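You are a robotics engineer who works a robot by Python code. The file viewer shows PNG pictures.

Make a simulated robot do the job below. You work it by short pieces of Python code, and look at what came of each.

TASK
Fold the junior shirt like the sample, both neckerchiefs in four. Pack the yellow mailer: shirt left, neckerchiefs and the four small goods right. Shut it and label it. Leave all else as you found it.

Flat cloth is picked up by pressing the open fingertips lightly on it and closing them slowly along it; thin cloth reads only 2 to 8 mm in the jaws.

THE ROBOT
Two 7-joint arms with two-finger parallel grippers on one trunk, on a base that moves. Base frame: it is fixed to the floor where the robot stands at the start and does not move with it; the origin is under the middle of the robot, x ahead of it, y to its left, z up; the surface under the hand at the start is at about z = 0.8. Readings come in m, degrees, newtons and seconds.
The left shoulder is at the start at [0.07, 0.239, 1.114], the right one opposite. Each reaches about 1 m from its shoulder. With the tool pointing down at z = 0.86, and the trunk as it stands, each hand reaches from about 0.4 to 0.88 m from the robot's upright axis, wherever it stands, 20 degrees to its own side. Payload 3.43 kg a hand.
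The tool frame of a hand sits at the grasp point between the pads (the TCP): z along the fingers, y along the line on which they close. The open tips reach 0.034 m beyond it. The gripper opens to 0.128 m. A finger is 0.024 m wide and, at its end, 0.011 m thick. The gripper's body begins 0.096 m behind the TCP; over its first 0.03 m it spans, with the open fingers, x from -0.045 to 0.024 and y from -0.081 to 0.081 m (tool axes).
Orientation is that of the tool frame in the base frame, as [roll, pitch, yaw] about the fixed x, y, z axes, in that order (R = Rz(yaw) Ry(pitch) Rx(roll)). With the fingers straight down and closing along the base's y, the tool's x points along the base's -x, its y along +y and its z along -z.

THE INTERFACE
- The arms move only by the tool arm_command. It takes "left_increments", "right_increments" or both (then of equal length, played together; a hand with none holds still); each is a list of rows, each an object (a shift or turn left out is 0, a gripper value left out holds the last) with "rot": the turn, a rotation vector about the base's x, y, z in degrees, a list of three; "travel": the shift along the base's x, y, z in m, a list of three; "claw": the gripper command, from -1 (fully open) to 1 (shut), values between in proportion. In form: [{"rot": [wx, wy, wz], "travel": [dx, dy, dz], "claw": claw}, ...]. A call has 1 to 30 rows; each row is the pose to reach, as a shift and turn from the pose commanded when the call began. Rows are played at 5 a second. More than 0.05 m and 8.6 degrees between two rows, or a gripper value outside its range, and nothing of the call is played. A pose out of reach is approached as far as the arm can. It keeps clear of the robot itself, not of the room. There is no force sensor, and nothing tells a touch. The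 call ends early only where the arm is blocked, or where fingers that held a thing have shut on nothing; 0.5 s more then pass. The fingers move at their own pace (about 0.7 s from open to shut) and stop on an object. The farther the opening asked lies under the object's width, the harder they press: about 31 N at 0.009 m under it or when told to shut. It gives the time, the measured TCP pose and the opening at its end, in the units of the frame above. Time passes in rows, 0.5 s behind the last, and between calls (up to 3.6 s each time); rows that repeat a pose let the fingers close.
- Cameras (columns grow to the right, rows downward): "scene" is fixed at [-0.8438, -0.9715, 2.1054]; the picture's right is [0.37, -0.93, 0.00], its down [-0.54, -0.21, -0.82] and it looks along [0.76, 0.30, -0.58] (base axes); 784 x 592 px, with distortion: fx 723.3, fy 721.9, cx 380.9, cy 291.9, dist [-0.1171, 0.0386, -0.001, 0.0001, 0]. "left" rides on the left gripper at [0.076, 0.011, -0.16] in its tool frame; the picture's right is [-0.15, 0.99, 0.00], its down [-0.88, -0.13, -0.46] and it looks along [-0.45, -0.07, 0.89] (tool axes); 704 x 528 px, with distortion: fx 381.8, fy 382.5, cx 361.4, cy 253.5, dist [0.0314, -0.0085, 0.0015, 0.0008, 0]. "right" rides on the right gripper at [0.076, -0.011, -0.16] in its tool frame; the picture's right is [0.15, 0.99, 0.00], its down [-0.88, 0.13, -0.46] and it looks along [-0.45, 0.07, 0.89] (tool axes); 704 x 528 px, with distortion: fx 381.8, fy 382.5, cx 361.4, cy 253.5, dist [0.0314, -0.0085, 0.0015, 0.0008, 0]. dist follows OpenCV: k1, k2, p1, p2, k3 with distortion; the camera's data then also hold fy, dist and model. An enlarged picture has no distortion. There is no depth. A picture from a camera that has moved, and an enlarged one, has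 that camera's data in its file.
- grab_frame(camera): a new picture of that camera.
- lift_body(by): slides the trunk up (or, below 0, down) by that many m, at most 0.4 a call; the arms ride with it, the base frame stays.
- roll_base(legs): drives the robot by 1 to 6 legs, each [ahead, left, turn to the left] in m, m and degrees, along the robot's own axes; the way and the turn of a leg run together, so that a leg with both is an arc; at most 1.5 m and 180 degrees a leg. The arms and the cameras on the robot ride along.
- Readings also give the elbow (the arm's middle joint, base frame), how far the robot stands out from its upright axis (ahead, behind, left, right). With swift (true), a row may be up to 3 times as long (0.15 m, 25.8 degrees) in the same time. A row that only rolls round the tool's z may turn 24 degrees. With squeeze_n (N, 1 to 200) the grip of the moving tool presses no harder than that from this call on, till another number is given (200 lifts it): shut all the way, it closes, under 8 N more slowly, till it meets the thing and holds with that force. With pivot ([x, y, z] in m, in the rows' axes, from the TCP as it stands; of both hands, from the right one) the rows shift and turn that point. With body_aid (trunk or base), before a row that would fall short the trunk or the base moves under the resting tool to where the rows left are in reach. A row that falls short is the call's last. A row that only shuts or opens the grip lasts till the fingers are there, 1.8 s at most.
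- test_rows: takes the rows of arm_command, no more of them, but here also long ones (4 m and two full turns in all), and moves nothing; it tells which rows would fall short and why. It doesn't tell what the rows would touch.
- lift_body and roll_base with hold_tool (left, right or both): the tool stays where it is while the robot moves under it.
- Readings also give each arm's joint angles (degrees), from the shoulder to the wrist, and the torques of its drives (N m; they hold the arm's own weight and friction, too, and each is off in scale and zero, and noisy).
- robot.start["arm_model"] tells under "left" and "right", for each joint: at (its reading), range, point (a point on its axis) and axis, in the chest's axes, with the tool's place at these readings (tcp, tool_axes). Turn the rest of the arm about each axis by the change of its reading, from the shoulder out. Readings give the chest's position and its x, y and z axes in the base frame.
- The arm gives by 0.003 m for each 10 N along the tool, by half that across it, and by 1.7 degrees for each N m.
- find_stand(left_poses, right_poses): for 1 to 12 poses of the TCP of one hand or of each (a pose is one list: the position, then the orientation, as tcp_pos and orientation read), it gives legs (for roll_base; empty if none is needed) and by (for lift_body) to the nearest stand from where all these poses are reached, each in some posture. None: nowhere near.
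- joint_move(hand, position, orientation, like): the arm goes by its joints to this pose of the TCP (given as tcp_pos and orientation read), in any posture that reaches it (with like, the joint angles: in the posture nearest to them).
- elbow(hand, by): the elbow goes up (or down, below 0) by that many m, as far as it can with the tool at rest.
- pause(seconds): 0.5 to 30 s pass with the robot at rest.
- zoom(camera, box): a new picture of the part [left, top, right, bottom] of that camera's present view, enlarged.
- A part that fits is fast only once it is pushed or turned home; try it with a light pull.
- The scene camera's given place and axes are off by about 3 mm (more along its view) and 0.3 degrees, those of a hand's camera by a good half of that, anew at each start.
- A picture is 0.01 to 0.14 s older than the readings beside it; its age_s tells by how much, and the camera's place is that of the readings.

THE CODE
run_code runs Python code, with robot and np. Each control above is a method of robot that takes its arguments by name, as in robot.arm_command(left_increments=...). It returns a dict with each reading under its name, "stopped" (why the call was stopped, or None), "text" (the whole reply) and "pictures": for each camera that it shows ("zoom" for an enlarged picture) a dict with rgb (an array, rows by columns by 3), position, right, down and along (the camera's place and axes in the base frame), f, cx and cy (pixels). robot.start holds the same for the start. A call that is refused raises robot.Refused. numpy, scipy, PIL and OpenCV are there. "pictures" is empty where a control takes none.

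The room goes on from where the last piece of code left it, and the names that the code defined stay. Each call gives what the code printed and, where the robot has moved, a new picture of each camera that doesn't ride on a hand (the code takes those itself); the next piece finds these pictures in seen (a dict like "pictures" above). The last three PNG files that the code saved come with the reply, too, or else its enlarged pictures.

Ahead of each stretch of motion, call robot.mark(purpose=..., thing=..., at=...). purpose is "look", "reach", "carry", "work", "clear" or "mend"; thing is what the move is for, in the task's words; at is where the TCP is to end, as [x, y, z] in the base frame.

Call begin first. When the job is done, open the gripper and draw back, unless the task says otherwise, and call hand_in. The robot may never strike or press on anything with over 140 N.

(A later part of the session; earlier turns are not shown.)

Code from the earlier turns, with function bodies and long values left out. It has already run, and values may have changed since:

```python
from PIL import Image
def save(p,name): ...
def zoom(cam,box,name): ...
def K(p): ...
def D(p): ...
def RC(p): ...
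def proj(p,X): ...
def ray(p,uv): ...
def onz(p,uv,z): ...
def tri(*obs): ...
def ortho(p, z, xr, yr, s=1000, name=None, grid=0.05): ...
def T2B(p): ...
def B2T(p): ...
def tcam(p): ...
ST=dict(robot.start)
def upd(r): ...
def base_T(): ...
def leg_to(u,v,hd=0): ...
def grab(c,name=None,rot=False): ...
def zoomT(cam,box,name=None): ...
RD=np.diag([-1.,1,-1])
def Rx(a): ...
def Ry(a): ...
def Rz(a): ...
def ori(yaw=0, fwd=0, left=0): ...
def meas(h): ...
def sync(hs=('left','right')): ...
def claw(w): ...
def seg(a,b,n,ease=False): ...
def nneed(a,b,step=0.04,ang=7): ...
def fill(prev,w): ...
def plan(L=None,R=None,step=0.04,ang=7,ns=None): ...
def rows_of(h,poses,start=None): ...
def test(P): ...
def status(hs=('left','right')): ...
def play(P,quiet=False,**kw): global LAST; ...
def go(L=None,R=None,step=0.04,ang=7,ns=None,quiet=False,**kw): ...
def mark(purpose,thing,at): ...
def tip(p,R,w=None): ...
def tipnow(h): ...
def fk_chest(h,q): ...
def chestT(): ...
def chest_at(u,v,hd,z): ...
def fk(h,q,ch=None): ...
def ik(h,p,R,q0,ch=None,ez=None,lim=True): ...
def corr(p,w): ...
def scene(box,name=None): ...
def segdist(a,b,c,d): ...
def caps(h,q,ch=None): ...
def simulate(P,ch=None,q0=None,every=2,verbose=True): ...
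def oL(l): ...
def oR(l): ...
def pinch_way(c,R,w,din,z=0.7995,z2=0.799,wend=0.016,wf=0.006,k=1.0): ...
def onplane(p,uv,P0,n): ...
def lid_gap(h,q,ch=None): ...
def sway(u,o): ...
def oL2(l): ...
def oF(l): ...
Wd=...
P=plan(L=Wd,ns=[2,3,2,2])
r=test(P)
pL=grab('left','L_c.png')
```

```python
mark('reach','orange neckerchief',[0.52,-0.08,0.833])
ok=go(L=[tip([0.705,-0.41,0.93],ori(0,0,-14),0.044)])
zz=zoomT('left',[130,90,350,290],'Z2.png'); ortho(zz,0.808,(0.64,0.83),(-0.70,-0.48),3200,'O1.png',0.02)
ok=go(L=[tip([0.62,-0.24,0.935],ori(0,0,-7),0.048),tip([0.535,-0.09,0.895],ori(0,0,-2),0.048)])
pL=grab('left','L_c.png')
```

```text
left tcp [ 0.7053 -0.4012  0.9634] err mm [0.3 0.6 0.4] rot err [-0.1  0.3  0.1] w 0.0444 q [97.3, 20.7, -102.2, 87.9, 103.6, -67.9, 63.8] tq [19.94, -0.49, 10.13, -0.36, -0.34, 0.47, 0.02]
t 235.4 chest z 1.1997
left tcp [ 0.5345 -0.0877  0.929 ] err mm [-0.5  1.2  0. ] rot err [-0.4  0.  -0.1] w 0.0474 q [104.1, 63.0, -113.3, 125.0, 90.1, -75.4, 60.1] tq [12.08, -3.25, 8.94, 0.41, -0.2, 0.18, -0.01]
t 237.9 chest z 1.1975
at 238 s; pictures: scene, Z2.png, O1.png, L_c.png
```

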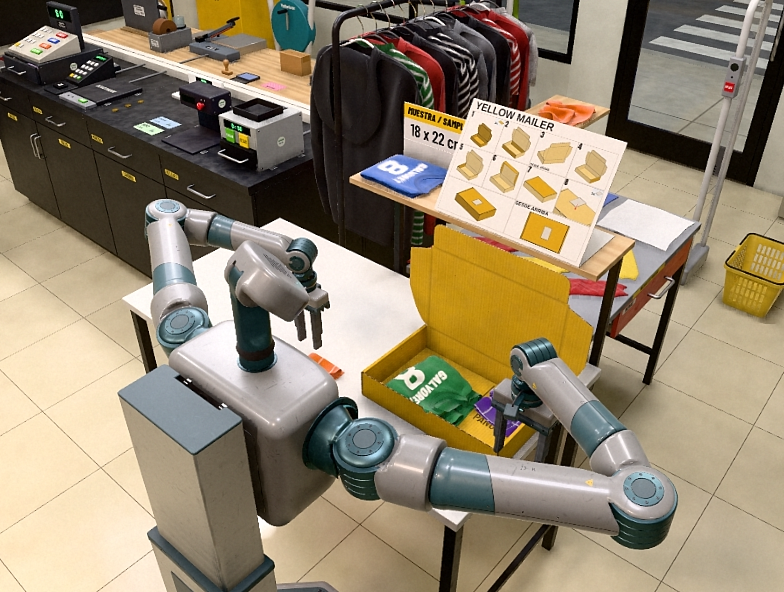

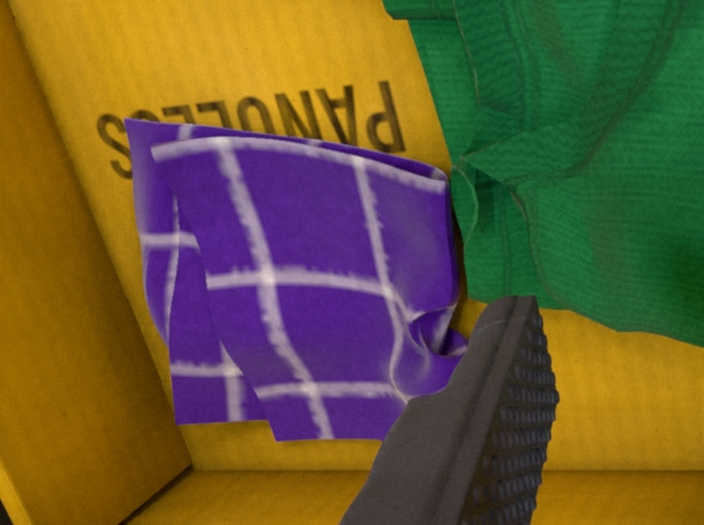

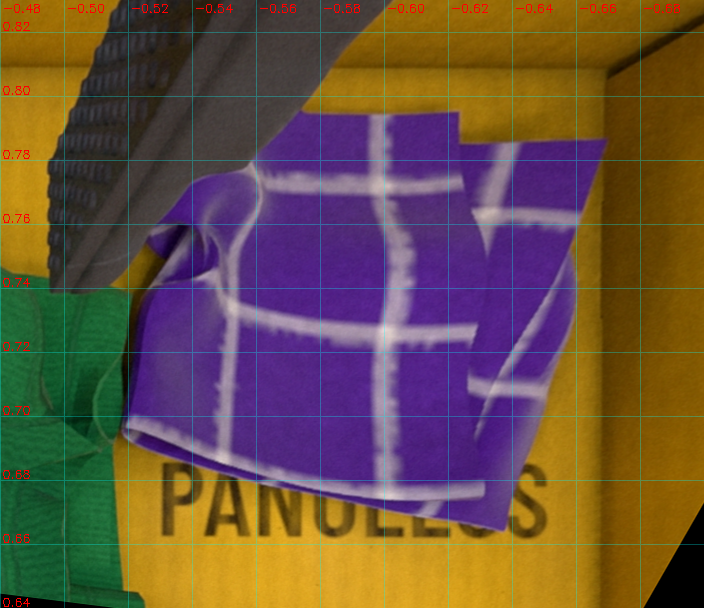

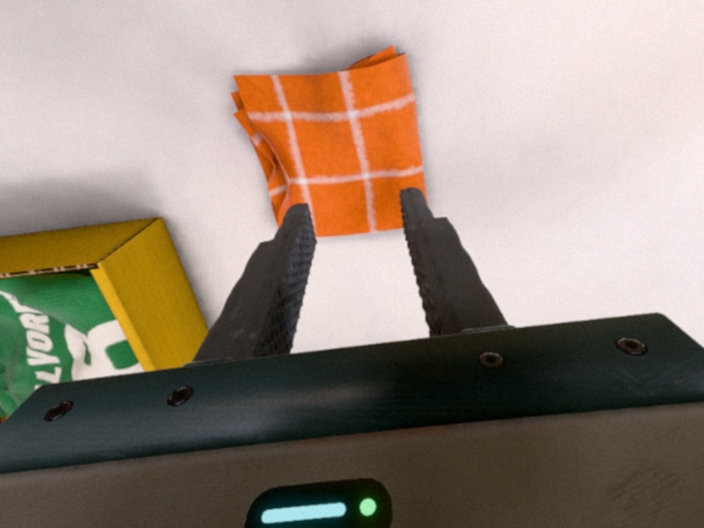

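```python
zz=zoomT('left',[200,30,480,250],'Z2.png'); ortho(zz,0.806,(0.43,0.61),(-0.21,-0.01),3500,'O1.png',0.02)
```

```text
at 238 s; pictures: Z2.png, O1.png
```

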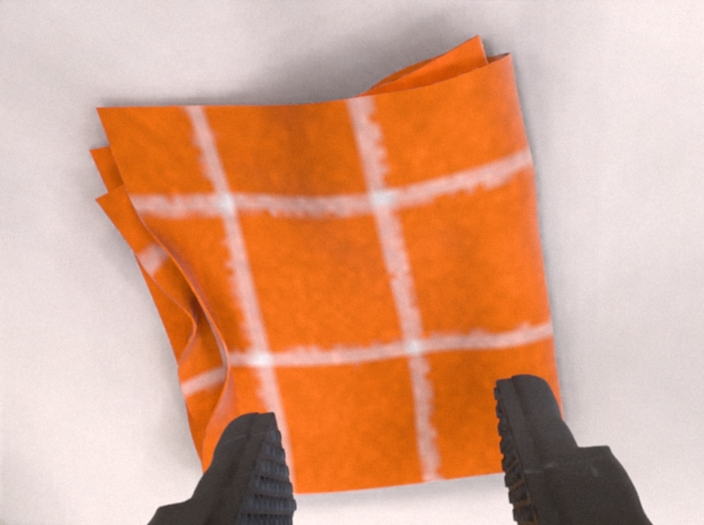

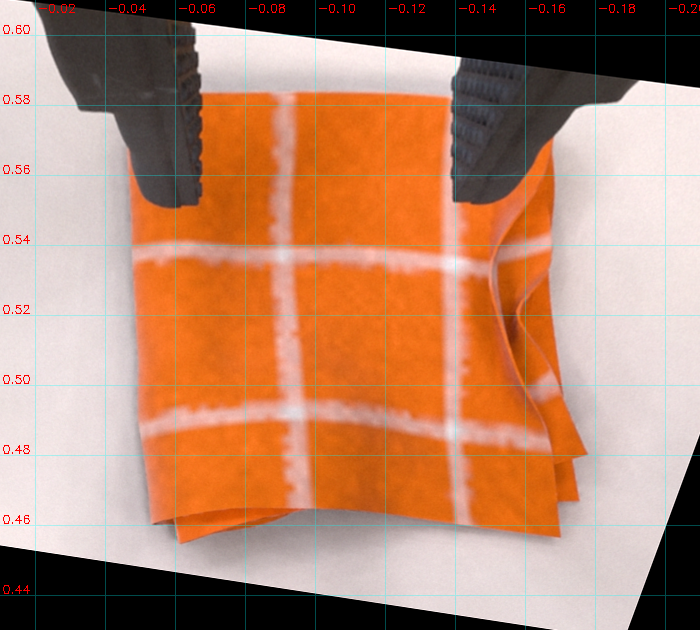

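```python
R0=ori(0,0,-2)
W1=pinch_way([0.521,-0.0595],R0,0.046,[0,-1],z=0.799,z2=0.7985)
Wl=[tip([0.523,-0.10,0.86],ori(0,0,-2),0.0),tip([0.54,-0.15,0.98],ori(0,0,-2),0.0)]
Wc=[tip([0.57,-0.24,1.02],ori(0,0,-3)),tip([0.615,-0.50,1.01],ori(0,0,-8)),tip([0.628,-0.63,0.97],ori(0,0,-12)),tip([0.628,-0.645,0.925],ori(0,0,-18)),tip([0.628,-0.548,0.815],ori(0,0,-24))]
P=plan(L=W1+Wl+Wc,ns=[3,2,5,1,1]+[None]*7)
o=simulate(P,every=3,verbose=False)
for i,d,es,q in o: print(i,'%.3f'%d[0],d[1:],es,np.round(q['left']))
mark('reach','orange neckerchief',[0.521,-0.08,0.833])
ok=go(L=W1,ns=[3,2,5,1,1])
pL=grab('left','L_b.png')
```

```text
2 0.359 ('upper', 'upper') [0] [  95.   65. -118.  122.   80.  -68.   58.]
5 0.359 ('upper', 'upper') [0] [  94.   64. -118.  122.   79.  -67.   59.]
8 0.359 ('upper', 'upper') [0] [  94.   63. -118.  122.   79.  -67.   60.]
11 0.359 ('upper', 'upper') [0] [  94.   62. -118.  123.   79.  -67.   62.]
14 0.359 ('upper', 'upper') [0] [ 103.   60. -113.  126.   89.  -75.   65.]
17 0.359 ('upper', 'upper') [0] [ 111.   54. -108.  125.  100.  -81.   67.]
20 0.352 ('body', 'body') [0] [ 112.   41. -104.  118.  106.  -80.   73.]
23 0.258 ('body', 'body') [0] [ 110.   27. -102.  110.  107.  -76.   79.]
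26 0.173 ('body', 'body') [0] [ 107.   14. -101.   99.  107.  -74.   81.]
29 0.112 ('body', 'body') [0] [ 104.    2. -100.   86.  106.  -72.   81.]
32 0.082 ('cam', 'body') [0] [  99.   -5. -101.   78.  103.  -66.   80.]
35 0.143 ('body', 'body') [0] [  91.    3. -104.   87.   96.  -55.   81.]
37 0.204 ('body', 'body') [0] [  87.   11. -107.   92.   91.  -49.   79.]
left tcp [ 0.5214 -0.0772  0.8362] err mm [0.4 1.1 3.7] rot err [-0.  -0.1 -0.1] w 0.0074 q [93.7, 62.9, -117.3, 123.5, 78.4, -67.4, 61.7] tq [9.29, -1.96, 6.82, 1.85, -0.08, 0.55, 0.03]
t 240.6 chest z 1.1996
at 241 s; pictures: scene, L_b.png
```

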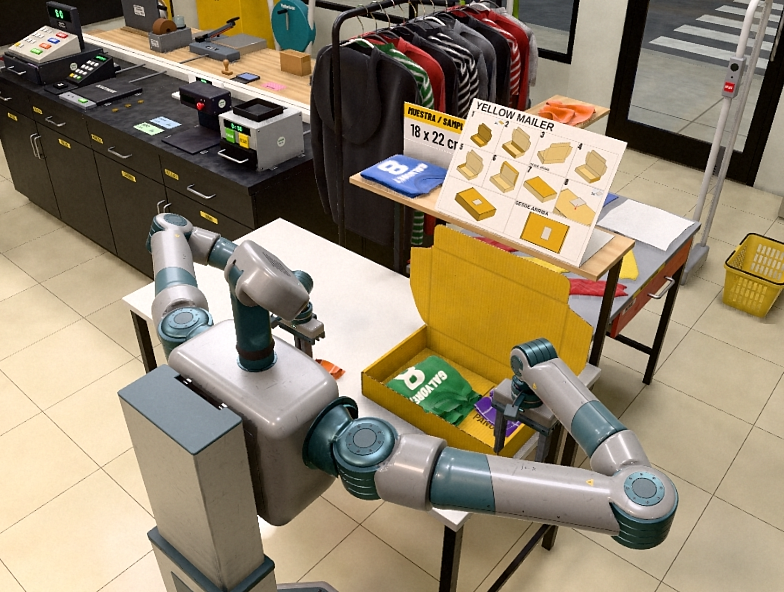

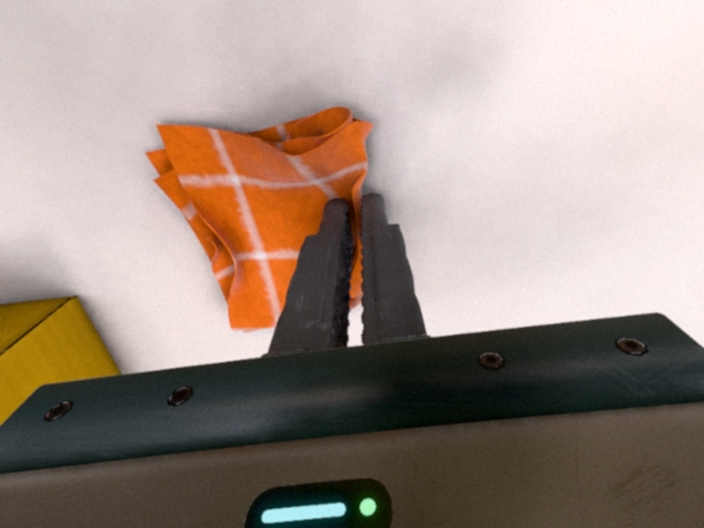

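```python
mark('carry','orange neckerchief',[0.628,-0.535,0.847])
ok=go(L=[tip([0.523,-0.10,0.86],ori(0,0,-2),0.0),tip([0.56,-0.15,0.99],ori(0,0,-2),0.0)])
pL=grab('left','L_c.png'); z=scene([270,260,420,410],'Z1.png')
```

```text
left tcp [ 0.561  -0.1483  1.0238] err mm [ 1.   0.5 -0.2] rot err [ 0.   0.1 -0.1] w 0.0022 q [111.3, 53.6, -107.4, 121.5, 101.5, -81.7, 64.9] tq [13.8, -3.71, 9.39, -1.22, -0.33, 0.25, -0.08]
t 243.2 chest z 1.2003
at 243 s; pictures: scene, L_c.png, Z1.png
```

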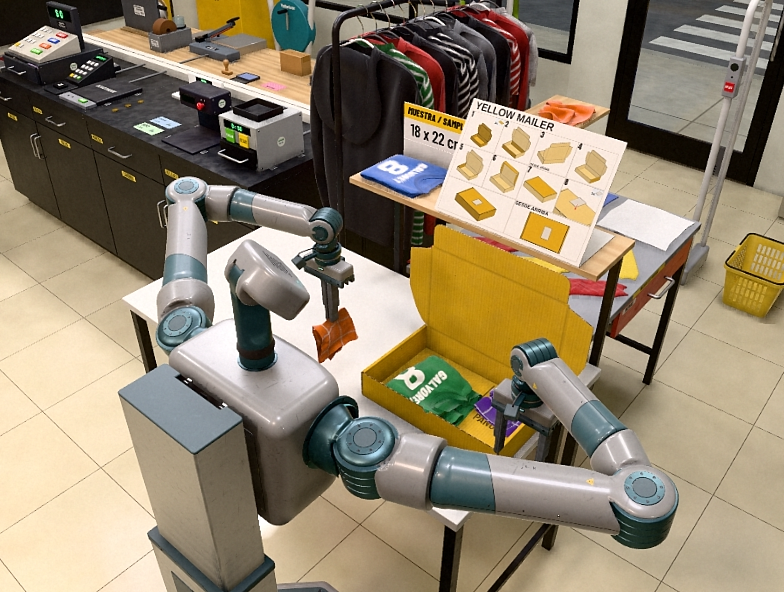

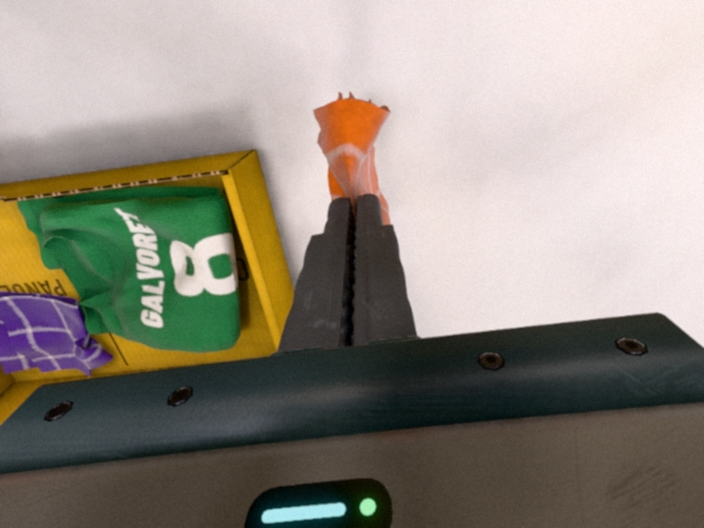

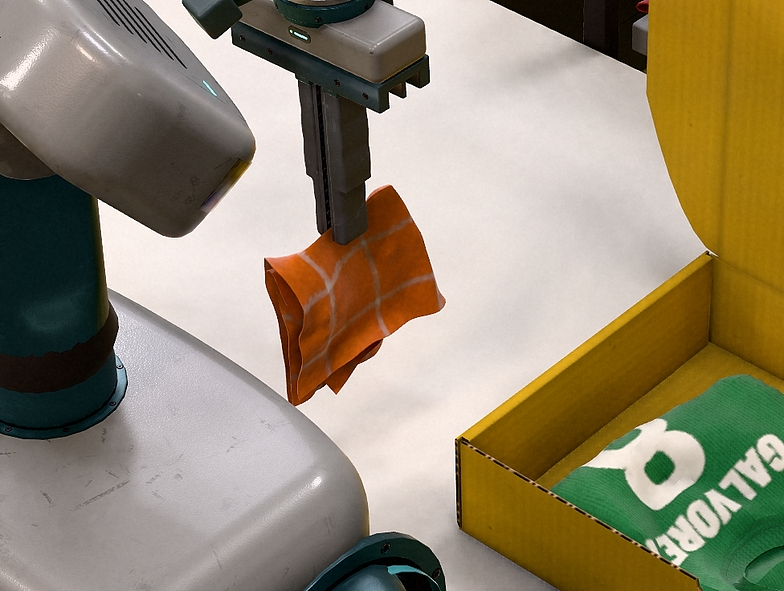

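```python
print(tri((z,(294,404)),(pL,(345,95))))
for uv in [(294,404),(336,393),(445,303),(382,340),(265,260)]:
    print(uv,[np.round(onplane(z,uv,np.array([0.71,v,0.9]),np.array([0,1.,0])),3) for v in(-0.165,-0.15,-0.135)])
```

```text
(array([ 0.5052, -0.1568,  0.8828]), [3.7140006023625447, 3.5823704766086983])
(294, 404) [array([ 0.494, -0.165,  0.894]), array([ 0.508, -0.15 ,  0.876]), array([ 0.522, -0.135,  0.859])]
(336, 393) [array([ 0.533, -0.165,  0.878]), array([ 0.548, -0.15 ,  0.86 ]), array([ 0.562, -0.135,  0.842])]
(445, 303) [array([ 0.642, -0.165,  0.888]), array([ 0.658, -0.15 ,  0.871]), array([ 0.674, -0.135,  0.853])]
(382, 340) [array([ 0.578, -0.165,  0.895]), array([ 0.594, -0.15 ,  0.877]), array([ 0.609, -0.135,  0.86 ])]
(265, 260) [array([ 0.477, -0.165,  1.023]), array([ 0.491, -0.15 ,  1.007]), array([ 0.505, -0.135,  0.991])]
at 243 s; pictures: none, as the robot has not moved
```

```python
Wc=[tip([0.585,-0.24,1.025],ori(0,0,-3)),tip([0.622,-0.48,1.012],ori(0,0,-7)),tip([0.632,-0.59,0.975],ori(0,0,-11)),tip([0.632,-0.635,0.950],ori(0,0,-15)),tip([0.632,-0.643,0.938],ori(0,0,-18))]
P=plan(L=Wc,ns=[None,None,4,3,2])
o=simulate(P,every=3,verbose=False); print(min(x[1][0] for x in o))
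r=test(P)
if 'every row' in r['text']: ok=play(P)
pL=grab('left','L_c.png'); pR=grab('right','R_c.png')
```

```text
0.0882688941174457
every row is in reach
left tcp [ 0.6321 -0.6336  0.97  ] err mm [ 0.1 -1.1 -0.3] rot err [ 0.   0.1 -0.1] w 0.0022 q [97.2, -3.5, -100.6, 80.1, 101.9, -62.5, 80.7] tq [19.71, 0.65, 9.83, -0.98, -0.33, 0.49, -0.07]
t 247.9 chest z 1.2001
at 248 s; pictures: scene, L_c.png, R_c.png
```

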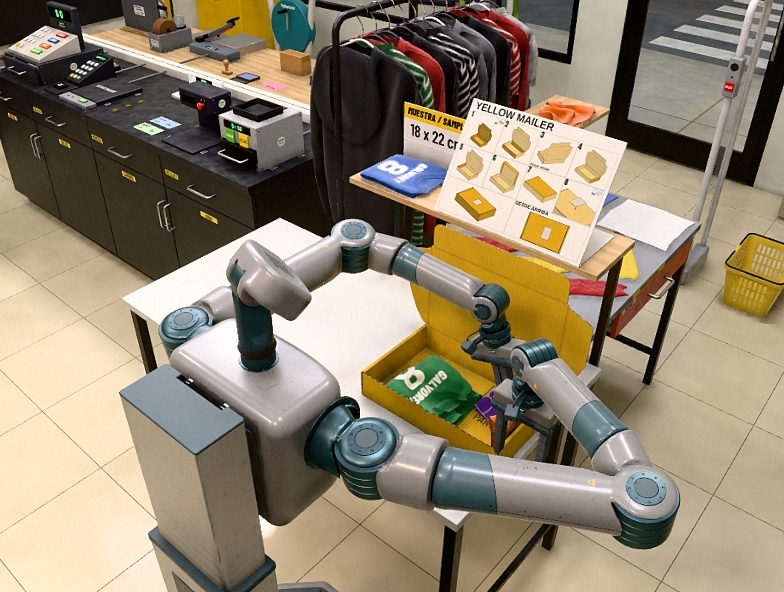

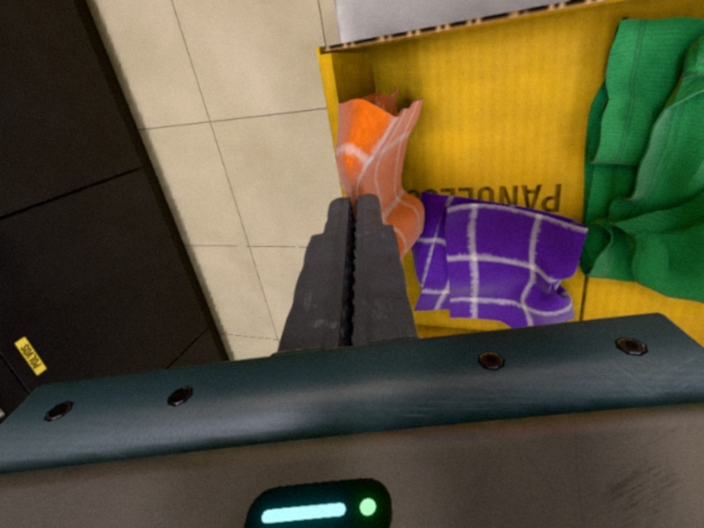

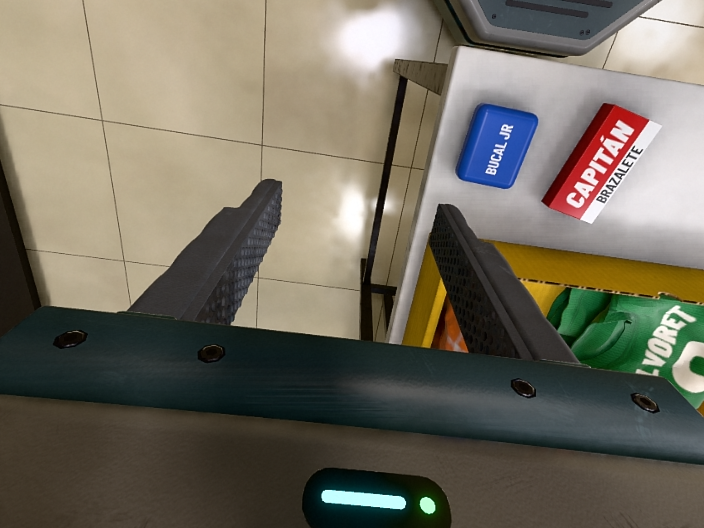

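```python
zz=zoomT('left',[290,70,530,280],'Z2.png')
for uv in [(422,100),(397,93),(423,210)]:
    print(uv,[np.round(onz(pL,uv,h),3) for h in (0.805,0.82,0.835)])
```

```text
(422, 100) [array([ 0.592, -0.633,  0.805]), array([ 0.59, -0.63,  0.82]), array([ 0.588, -0.627,  0.835])]
(397, 93) [array([ 0.584, -0.652,  0.805]), array([ 0.583, -0.648,  0.82 ]), array([ 0.582, -0.644,  0.835])]
(423, 210) [array([ 0.682, -0.639,  0.805]), array([ 0.676, -0.635,  0.82 ]), array([ 0.67 , -0.632,  0.835])]
at 248 s; pictures: Z2.png
```

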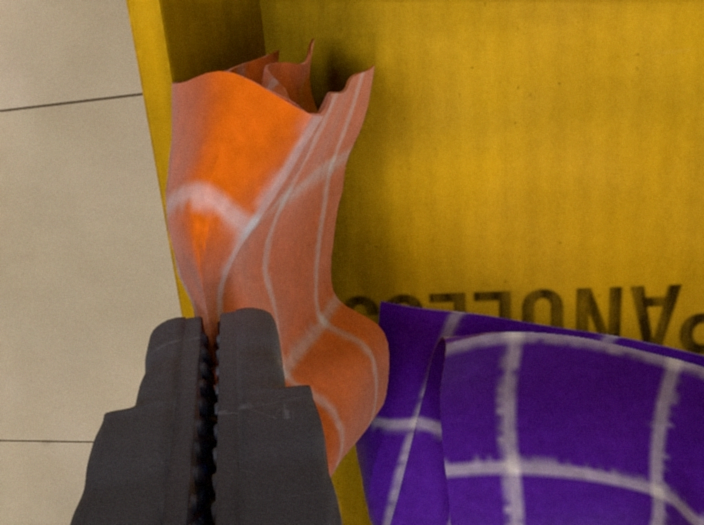

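```python
Wd=[tip([0.633,-0.640,0.924],ori(0,0,-20)),tip([0.633,-0.618,0.906],ori(0,0,-22)),tip([0.633,-0.583,0.876],ori(0,0,-24)),tip([0.633,-0.558,0.842],ori(0,0,-25)),tip([0.633,-0.550,0.818],ori(0,0,-25))]
P=plan(L=Wd,ns=[1,2,3,3,2])
r=test(P)
if 'every row' in r['text']: ok=play(P)
pL=grab('left','L_c.png'); zz=zoomT('left',[100,20,560,365],'Z2.png')
```

```text
every row is in reach
left tcp [ 0.633  -0.536   0.8486] err mm [ 0.  -0.4 -0.2] rot err [ 0.1 -0.1 -0.2] w 0.0022 q [86.4, 11.3, -106.3, 92.1, 90.2, -48.4, 79.1] tq [18.9, -0.35, 10.13, 1.06, -0.34, 0.46, 0.02]
t 251.2 chest z 1.2006
at 251 s; pictures: scene, L_c.png, Z2.png
```

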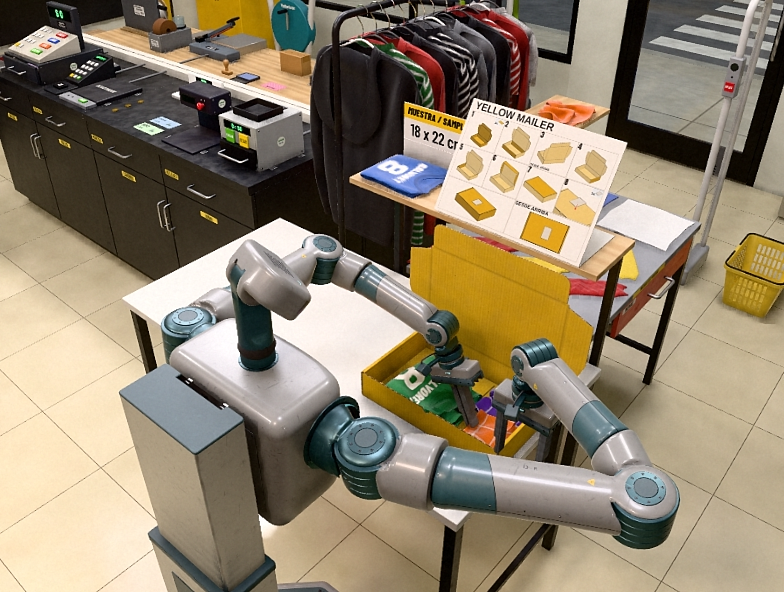

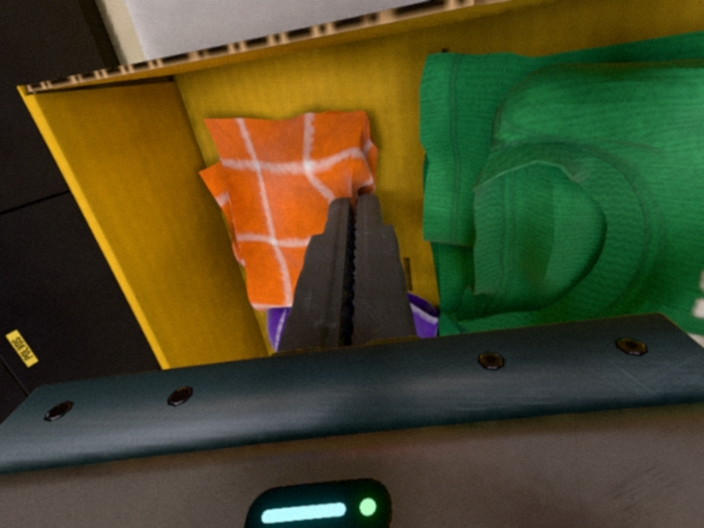

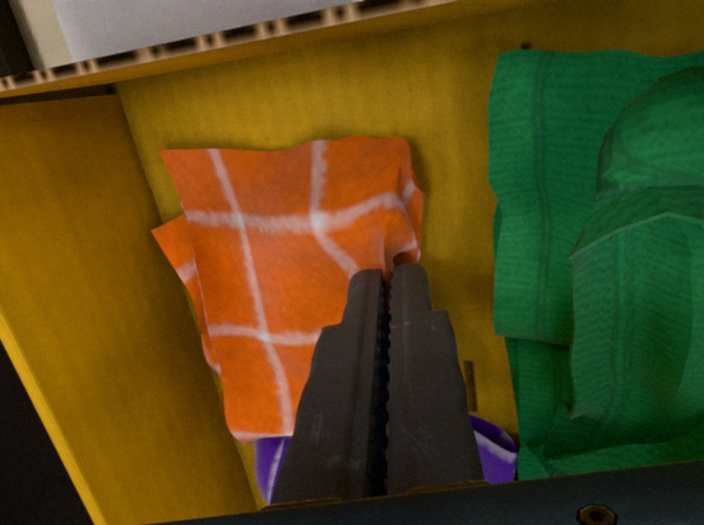

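```python
Wd=[tip([0.633,-0.537,0.814],ori(0,0,-27),0.0)]
ok=go(L=Wd,ns=[2],quiet=True)
mark('clear','orange neckerchief',[0.64,-0.47,0.94])
Wd=[tip([0.633,-0.529,0.821],ori(0,0,-27),0.024),tip([0.633,-0.510,0.855],ori(0,0,-25),0.03),tip([0.65,-0.47,0.915],ori(0,0,-17),0.04)]
P=plan(L=Wd,ns=[3,2,2])
ok=play(P)
pL=grab('left','L_c.png'); ortho(pL,0.81,(0.40,0.83),(-0.72,-0.42),2000,'O1.png',0.02)
zr=zoomT('right',[430,70,690,265],'Z2.png')
```

```text
left tcp [ 0.651  -0.4604  0.9471] err mm [ 1.  -0.4 -0.4] rot err [-0.2  0.   0. ] w 0.0403 q [97.6, 17.5, -104.6, 96.3, 100.2, -60.3, 75.2] tq [19.55, -0.68, 10.12, -0.59, -0.2, 0.43, -0.11]
t 254.1 chest z 1.1995
at 254 s; pictures: scene, L_c.png, O1.png, Z2.png
```

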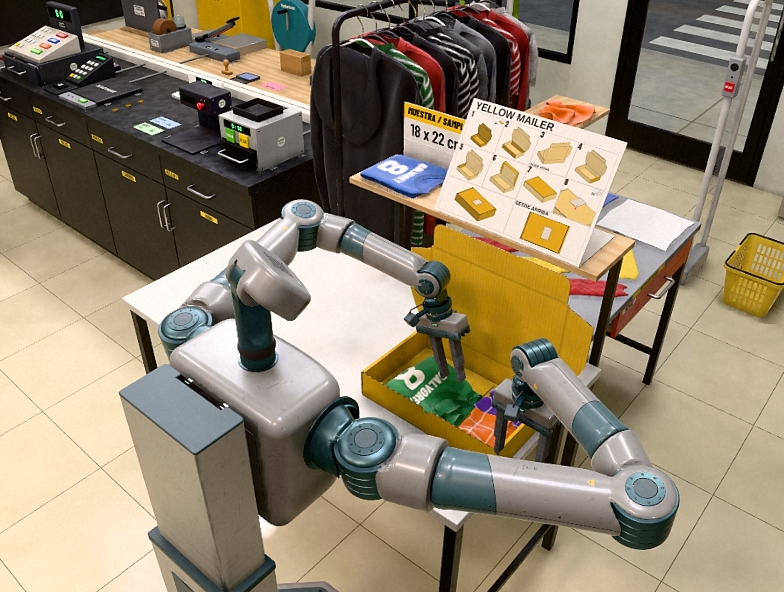

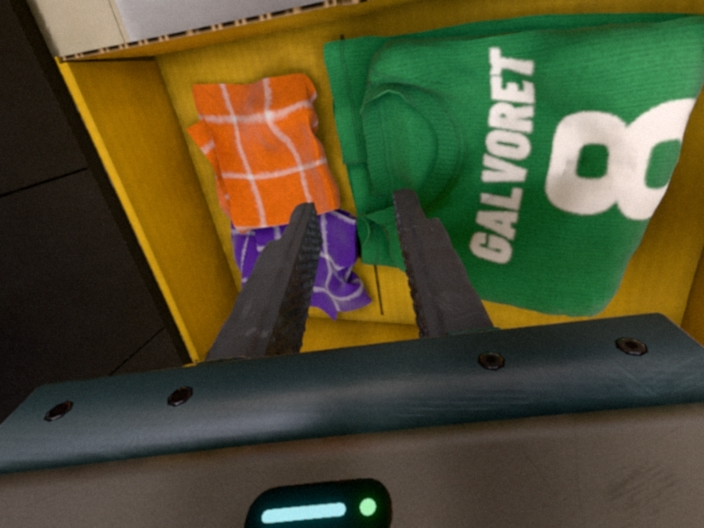

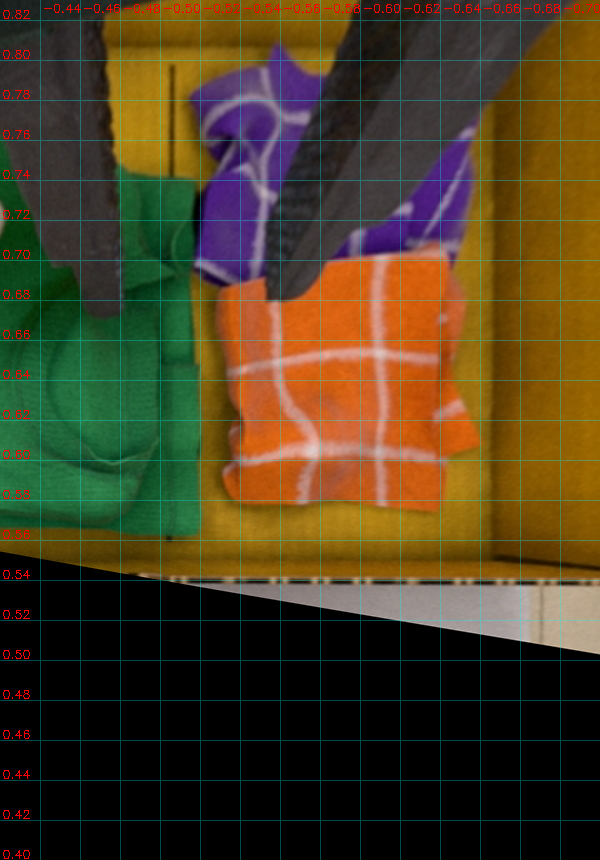

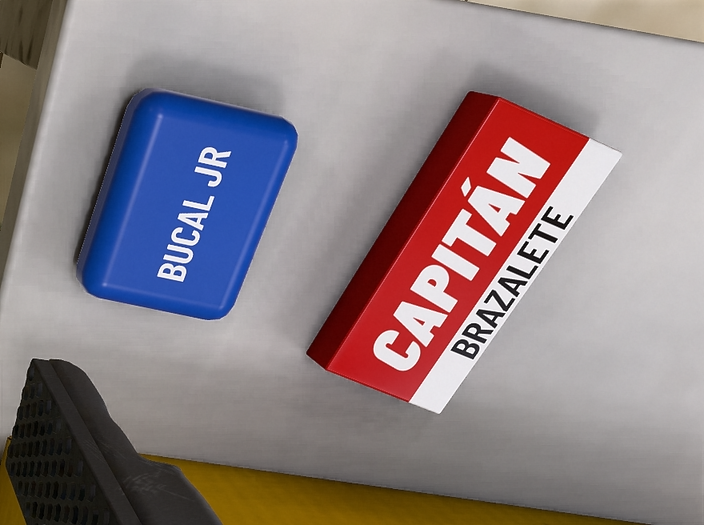

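```python
b1=onz(zr,(470,92),0.801); b2=onz(zr,(306,352),0.801); print(b1,b2)
for h in (0.818,0.821,0.824,0.827):
    T=[onz(zr,uv,h) for uv in [(499,97),(622,153),(441,413),(326,369)]]
    print(h,np.round(T[0]-b1,4)[:2],np.round(T[3]-b2,4)[:2],'c',np.round(np.mean(T,0),4),'L',np.linalg.norm(T[0]-T[3]).round(4),'W',np.linalg.norm(T[0]-T[1]).round(4),'ang',np.degrees(np.arctan2(*(T[3]-T[0])[[1,0]])).round(1))
ortho(zr,0.825,(0.38,0.53),(-0.69,-0.46),3500,'O1.png',0.02)
z=scene([540,330,640,420],'Z1.png')
print({k:ST[k] for k in ['trunk travel left (down, up)','stands out','chest position']})
```

```text
[ 0.4023 -0.5523  0.801 ] [ 0.4987 -0.5744  0.801 ]
0.818 [-0.0002 -0.0001] [0.0005 0.0005] c [ 0.4559 -0.5391  0.818 ] L 0.0994 W 0.0489 ang -12.5
0.821 [-0.0003 -0.002 ] [-0.0004 -0.0012] c [ 0.4554 -0.5411  0.821 ] L 0.0986 W 0.0485 ang -12.5
0.824 [-0.0004 -0.0038] [-0.0013 -0.0029] c [ 0.4548 -0.5431  0.824 ] L 0.0978 W 0.0481 ang -12.5
0.827 [-0.0004 -0.0057] [-0.0022 -0.0046] c [ 0.4543 -0.545   0.827 ] L 0.0969 W 0.0477 ang -12.5
{'trunk travel left (down, up)': [-0.681, 0.259], 'stands out': [0.64, 0.3, 0.41, 0.71], 'chest position': [-0.0807, -0.4158, 1.1995]}
at 254 s; pictures: O1.png, Z1.png
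```

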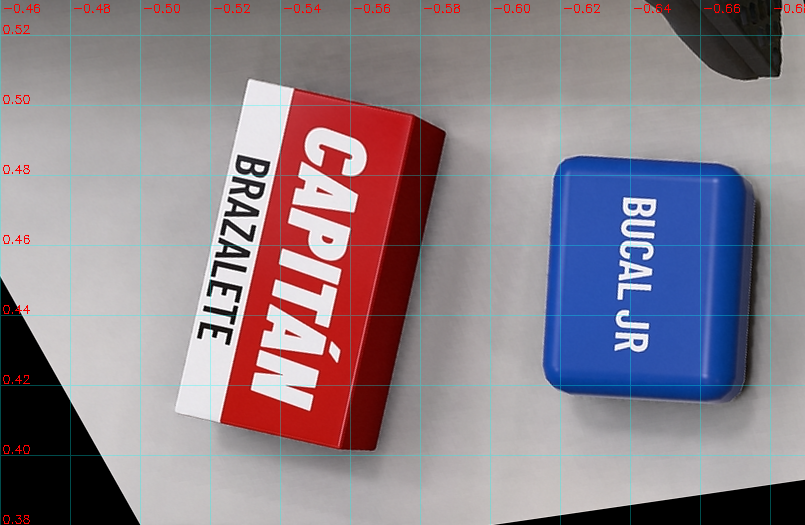

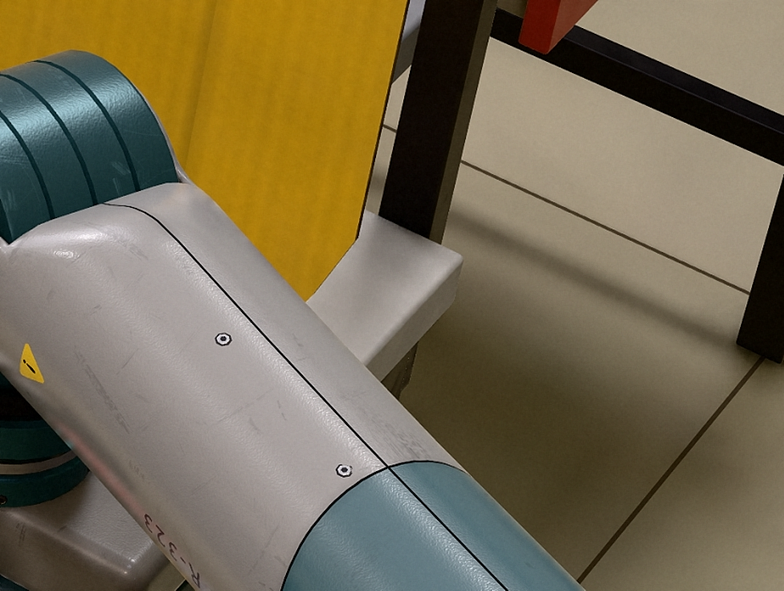

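```python
def orih(hd,tilt,roll=0): return Rz(hd)@Rx(roll)@Ry(-tilt)@RD
tin=np.array([0.973,-0.222,0.806])
for hd,tl in [(-45,40),(-50,38),(-55,42),(-40,35)]:
    R_=orih(hd,tl)
    for back in (0.0,0.12):
        p=tin-back*R_[:,2]+np.array([0,0,back*0.3])
        q,e,ea,pts=ik('left',tip(p,R_)[0],R_,np.array([95,45,-105,40,100,-50,10.]))
        print(hd,tl,back,round(e*1000),np.round(q),lid_gap('left',q))
for p in [(0.451,-0.644,0.805),(0.456,-0.5395,0.805)]:
    R_=ori(-3,0,0)
    q,e,ea,pts=ik('right',tip(p,R_)[0],R_,np.array(ST['right_joint angles']))
    print(p,round(e*1000),np.round(q))
```

```text
-45 40 0.0 0 [ 75.  20. -87.  32. 113. -45. -47.] [(0.013, 'body'), (0.041, 'wrist'), (0.044, 'fore')]
-45 40 0.12 0 [ 87.  39. -94.  64. 108. -47. -28.] [(0.011, 'body'), (0.064, 'wrist'), (0.071, 'fing')]
-50 38 0.0 0 [ 76.  12. -84.  13. 118. -55. -64.] [(0.018, 'body'), (0.042, 'fore'), (0.052, 'wrist')]
-50 38 0.12 0 [ 86.  35. -91.  55. 112. -54. -39.] [(0.019, 'body'), (0.073, 'wrist'), (0.083, 'fing')]
-55 42 0.0 6 [ 74.  12. -77.  10. 119. -58. -74.] [(0.012, 'body'), (0.057, 'fore'), (0.057, 'wrist')]
-55 42 0.12 0 [ 83.  35. -85.  50. 117. -56. -51.] [(0.044, 'body'), (0.093, 'fing'), (0.097, 'wrist')]
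-40 35 0.0 0 [ 77.  19. -93.  34. 109. -46. -35.] [(0.019, 'body'), (0.023, 'fore'), (0.029, 'wrist')]
-40 35 0.12 0 [ 91.  36. -99.  64. 104. -49. -16.] [(-0.015, 'body'), (0.038, 'wrist'), (0.059, 'fing')]
(0.451, -0.644, 0.805) 0 [  77.   52. -101.  138. -110.   82.  -89.]
(0.456, -0.5395, 0.805) 0 [  76.   35.  -98.  134. -109.   86.  -77.]
at 254 s; pictures: none, as the robot has not moved
```

```python
WL=[tip([0.67,-0.24,0.965],orih(-15,8),0.055),tip([0.74,-0.05,0.975],orih(-40,20),0.07),tip([0.875,-0.075,0.95],orih(-58,33),0.075)]
WR=[tip([0.466,-0.72,0.96],ori(-1,0,0),0.08),tip([0.458,-0.675,0.92],ori(-2,0,0),0.078),tip([0.452,-0.646,0.875],ori(-3,0,0),0.076)]
P=plan(L=WL,R=WR,step=0.045,ang=8)
o=simulate(P,every=2,verbose=False)
for i,d,es,q in o: print(i,'%.3f'%d[0],d[1:],es,lid_gap('left',q['left'])[:2],np.round(q['left']))
r=test(P)
```

```text
1 0.250 ('body', 'body') [0, 0] [(0.11, 'body'), (0.118, 'wrist')] [ 101.   24. -106.  100.   99.  -65.   68.]
3 0.288 ('body', 'body') [0, 0] [(0.105, 'body'), (0.12, 'wrist')] [ 105.   30. -108.  104.   98.  -69.   61.]
5 0.331 ('body', 'body') [0, 0] [(0.105, 'body'), (0.128, 'fing')] [ 108.   37. -110.  107.   95.  -72.   53.]
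7 0.359 ('upper', 'upper') [0, 0] [(0.102, 'fing'), (0.105, 'body')] [ 107.   47. -110.  105.   94.  -69.   31.]
9 0.359 ('upper', 'upper') [0, 0] [(0.119, 'fing'), (0.132, 'body')] [ 106.   55. -108.   98.   97.  -66.    7.]
11 0.359 ('upper', 'upper') [0, 0] [(0.123, 'fing'), (0.138, 'body')] [ 101.   55. -104.   86.  103.  -63.  -17.]
13 0.359 ('upper', 'upper') [0, 0] [(0.107, 'fing'), (0.117, 'body')] [ 93.  48. -97.  67. 113. -62. -40.]
14 0.359 ('upper', 'upper') [0, 0] [(0.113, 'fing'), (0.115, 'body')] [ 89.  42. -93.  55. 117. -65. -52.]
every row is in reach
at 254 s; pictures: scene
```

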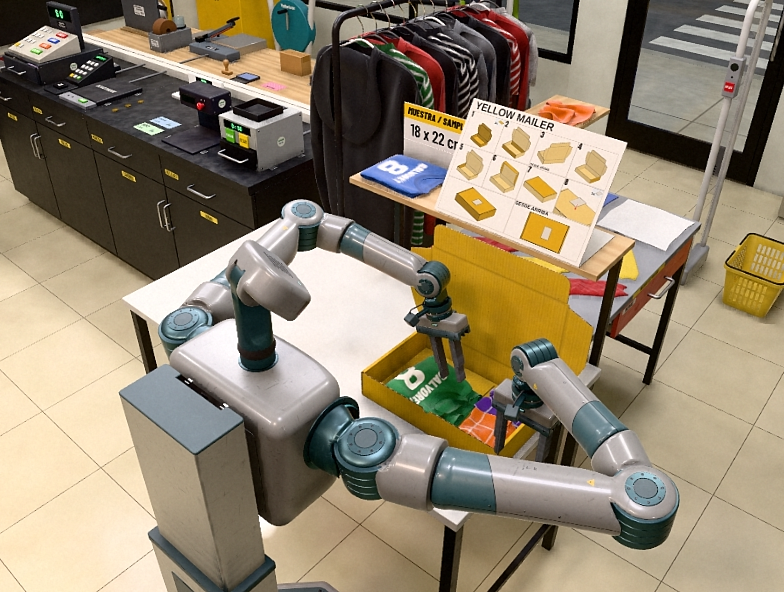

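```python
mark('reach','blue mouthguard case and pin tin',[0.451,-0.644,0.84])
ok=play(P)
pL=grab('left','L_c.png',rot=True); pR=grab('right','R_c.png')
```

```text
left tcp [ 0.8663 -0.0594  0.9778] err mm [ 1.1 -0.1 -0.7] rot err [-0.1  0.1  0.1] w 0.0733 q [90.2, 43.0, -94.5, 56.5, 117.9, -64.0, -51.6] tq [20.34, -0.78, 8.95, 0.23, 0.1, 0.49, 0.01]
right tcp [ 0.4528 -0.6465  0.9089] err mm [ 0.8 -0.5 -0.1] rot err [ 0.3 -0.1 -0.2] w 0.0781 q [89.1, 53.8, -100.3, 141.8, -99.4, 83.3, -87.8] tq [18.04, -0.81, 6.77, 1.19, -0.07, -0.12, -0.01]
t 258.3 chest z 1.1992
at 258 s; pictures: scene, L_c.png, R_c.png
```

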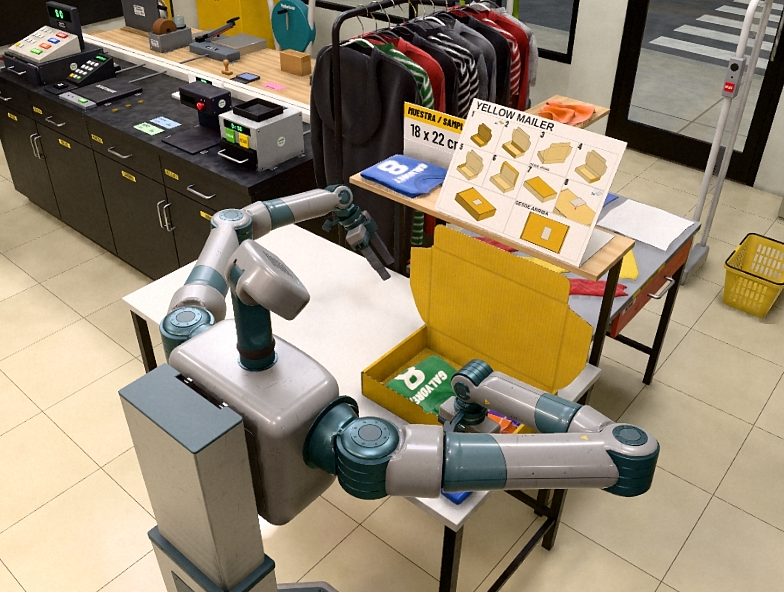

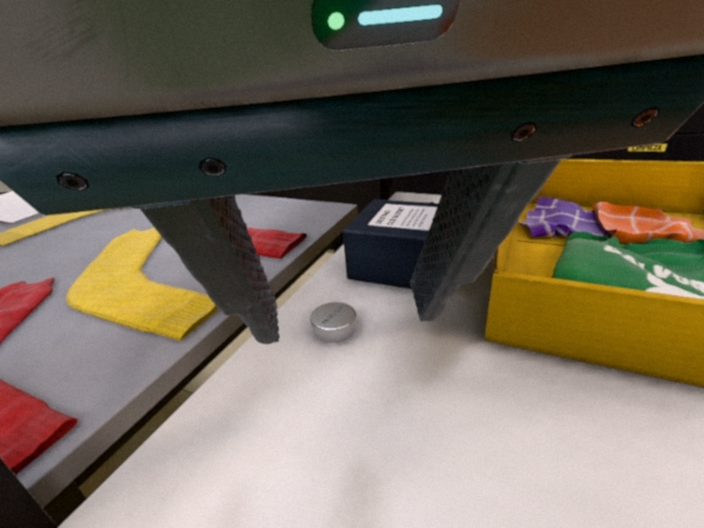

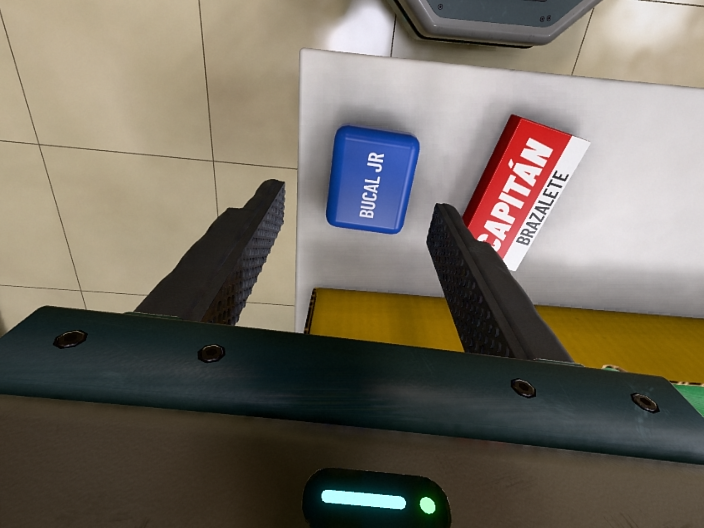

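```python
zl=zoomT('left',[230,225,390,365]); Image.fromarray(zl['rgb'][::-1,::-1]).save('Z1.png')
zl2=zoomT('left',[235,280,352,368]); Image.fromarray(zl2['rgb'][::-1,::-1]).save('Z2.png')
print(zl['position'] if 'position' in zl else zl.keys(), zl['rgb'].shape, zl2['rgb'].shape)
zr2=zoomT('right',[310,100,600,290]); ortho(zr2,0.825,(0.38,0.53),(-0.69,-0.46),3500,'O1.png',0.02)
```

```text
[0.7951 0.0736 1.0707] (525, 704, 3) (525, 704, 3)
at 258 s; pictures: Z1.png, Z2.png, O1.png
```

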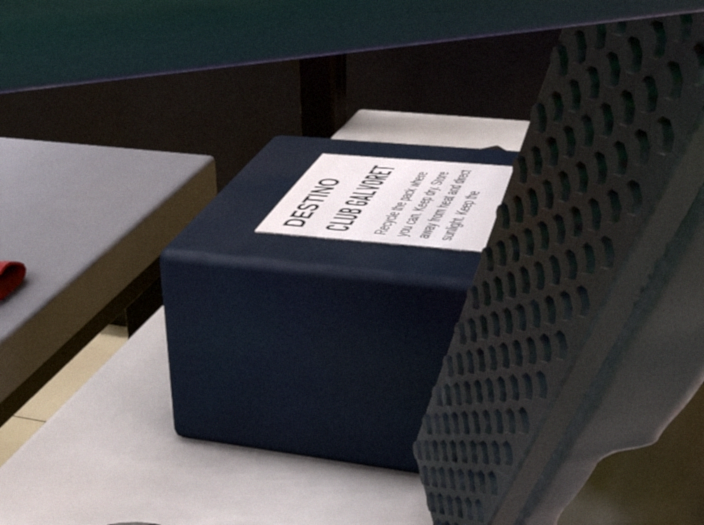

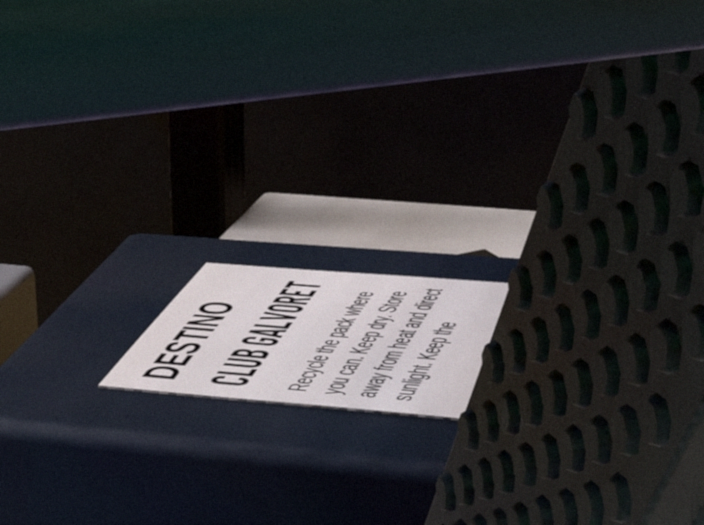

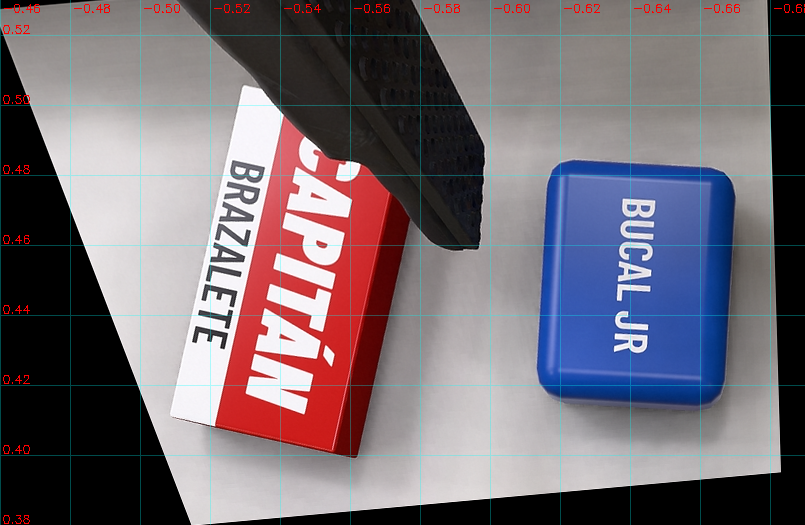

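```python
rot=lambda x,y:(703-x,524-y)
b=onz(zl,rot(176,435),0.801); print('block bottom corner',b, onz(zl,rot(415,470),0.801))
for h in (0.86,0.87,0.88):
    print(h,[np.round(onz(zl,rot(*uv),h),3) for uv in [(163,252),(277,135),(470,283),(255,232),(322,153),(487,250),(515,166)]])
for h in (0.81,0.82,0.83,0.85): print('tip',h,np.round(onz(zl2,rot(485,250),h),3))
print('table corner',onz(zl2,rot(265,193),0.801))
print('tin',[np.round(onz(pL,(703-333,527-316),h),4) for h in (0.815,0.82,0.825)])
zt=zoomT('left',[325,170,415,240]); Image.fromarray(zt['rgb'][::-1,::-1]).save('Z1.png')
```

```text
block bottom corner [ 1.0001 -0.3309  0.801 ] [ 0.9113 -0.3346  0.801 ]
0.86 [array([ 1.014, -0.36 ,  0.86 ]), array([ 1.018, -0.488,  0.86 ]), array([ 0.901, -0.363,  0.86 ]), array([ 0.988, -0.386,  0.86 ]), array([ 0.992, -0.471,  0.86 ]), array([ 0.903, -0.391,  0.86 ]), array([ 0.912, -0.474,  0.86 ])]
0.87 [array([ 1.003, -0.339,  0.87 ]), array([ 1.008, -0.461,  0.87 ]), array([ 0.896, -0.343,  0.87 ]), array([ 0.979, -0.364,  0.87 ]), array([ 0.982, -0.445,  0.87 ]), array([ 0.897, -0.369,  0.87 ]), array([ 0.906, -0.448,  0.87 ])]
0.88 [array([ 0.993, -0.319,  0.88 ]), array([ 0.997, -0.434,  0.88 ]), array([ 0.891, -0.322,  0.88 ]), array([ 0.97 , -0.342,  0.88 ]), array([ 0.973, -0.419,  0.88 ]), array([ 0.892, -0.347,  0.88 ]), array([ 0.901, -0.422,  0.88 ])]
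tip 0.81 [ 0.955 -0.63   0.81 ]
tip 0.82 [ 0.948 -0.603  0.82 ]
tip 0.83 [ 0.942 -0.576  0.83 ]
tip 0.85 [ 0.93  -0.522  0.85 ]
table corner [ 1.0496 -0.6955  0.801 ]
tin [array([ 0.9697, -0.2299,  0.815 ]), array([ 0.9663, -0.224 ,  0.82  ]), array([ 0.9629, -0.218 ,  0.825 ])]
at 258 s; pictures: Z1.png
```

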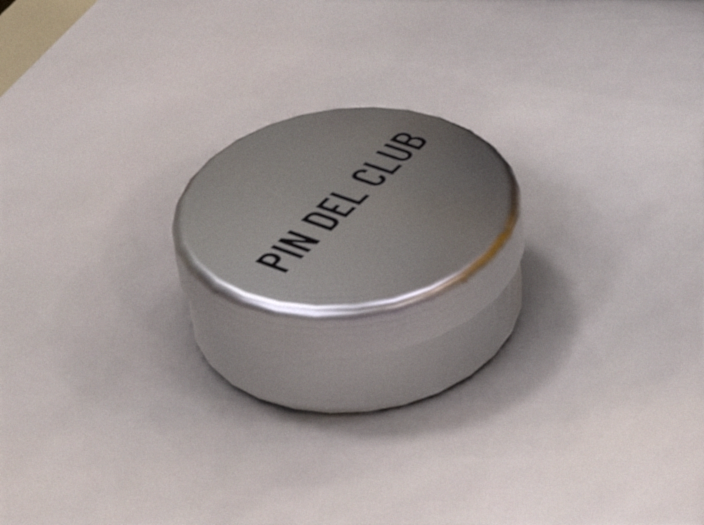

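```python
for h in (0.817,0.819,0.821):
    pts=np.array([onz(zt,rot(*uv),h)[:2] for uv in [(175,232),(345,109),(518,190),(335,312),(230,140),(470,130),(470,268),(220,292)]])
    A=np.c_[2*pts,np.ones(len(pts))]; s=np.linalg.lstsq(A,(pts**2).sum(1),rcond=None)[0]; print(h,s[:2],2*np.sqrt(s[2]+s[:2]@s[:2]))
pts=np.array([onz(zt,rot(*uv),0.801)[:2] for uv in [(200,352),(250,396),(345,412),(440,393),(505,340)]])
A=np.c_[2*pts,np.ones(len(pts))]; s=np.linalg.lstsq(A,(pts**2).sum(1),rcond=None)[0]; print('bottom',s[:2],2*np.sqrt(s[2]+s[:2]@s[:2]))
zb=zoomT('right',[360,0,640,120],'Z1.png')
z=scene([100,440,480,592],'Z2.png')
for h in (0.1,0.2,0.3):
    print(h,[np.round(onz(pR,uv,h)[:2]-[0.058,-0.414],3) for uv in [(388,0),(415,30),(440,42),(530,47),(555,38),(600,0)]])
print(fk('left',np.array(ST['left_joint angles']))[2][:2])
```

```text
0.817 [ 0.9707 -0.23  ] 0.051703489792774324
0.819 [ 0.9694 -0.2276] 0.051295894287904674
0.821 [ 0.968  -0.2253] 0.05088829878300888
bottom [ 0.9686 -0.2266] 0.049565144298971624
0.1 [array([ 0.211, -0.192]), array([ 0.259, -0.126]), array([ 0.277, -0.068]), array([0.27 , 0.132]), array([0.249, 0.181]), array([0.174, 0.252])]
0.2 [array([ 0.222, -0.197]), array([ 0.265, -0.138]), array([ 0.281, -0.086]), array([0.275, 0.094]), array([0.256, 0.138]), array([0.189, 0.201])]
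0.3 [array([ 0.233, -0.202]), array([ 0.271, -0.15 ]), array([ 0.285, -0.104]), array([0.28 , 0.055]), array([0.263, 0.094]), array([0.204, 0.15 ])]
[[ 0.1259 -0.2526  1.1994]
 [ 0.1254 -0.1765  1.1994]]
at 258 s; pictures: Z1.png, Z2.png
```

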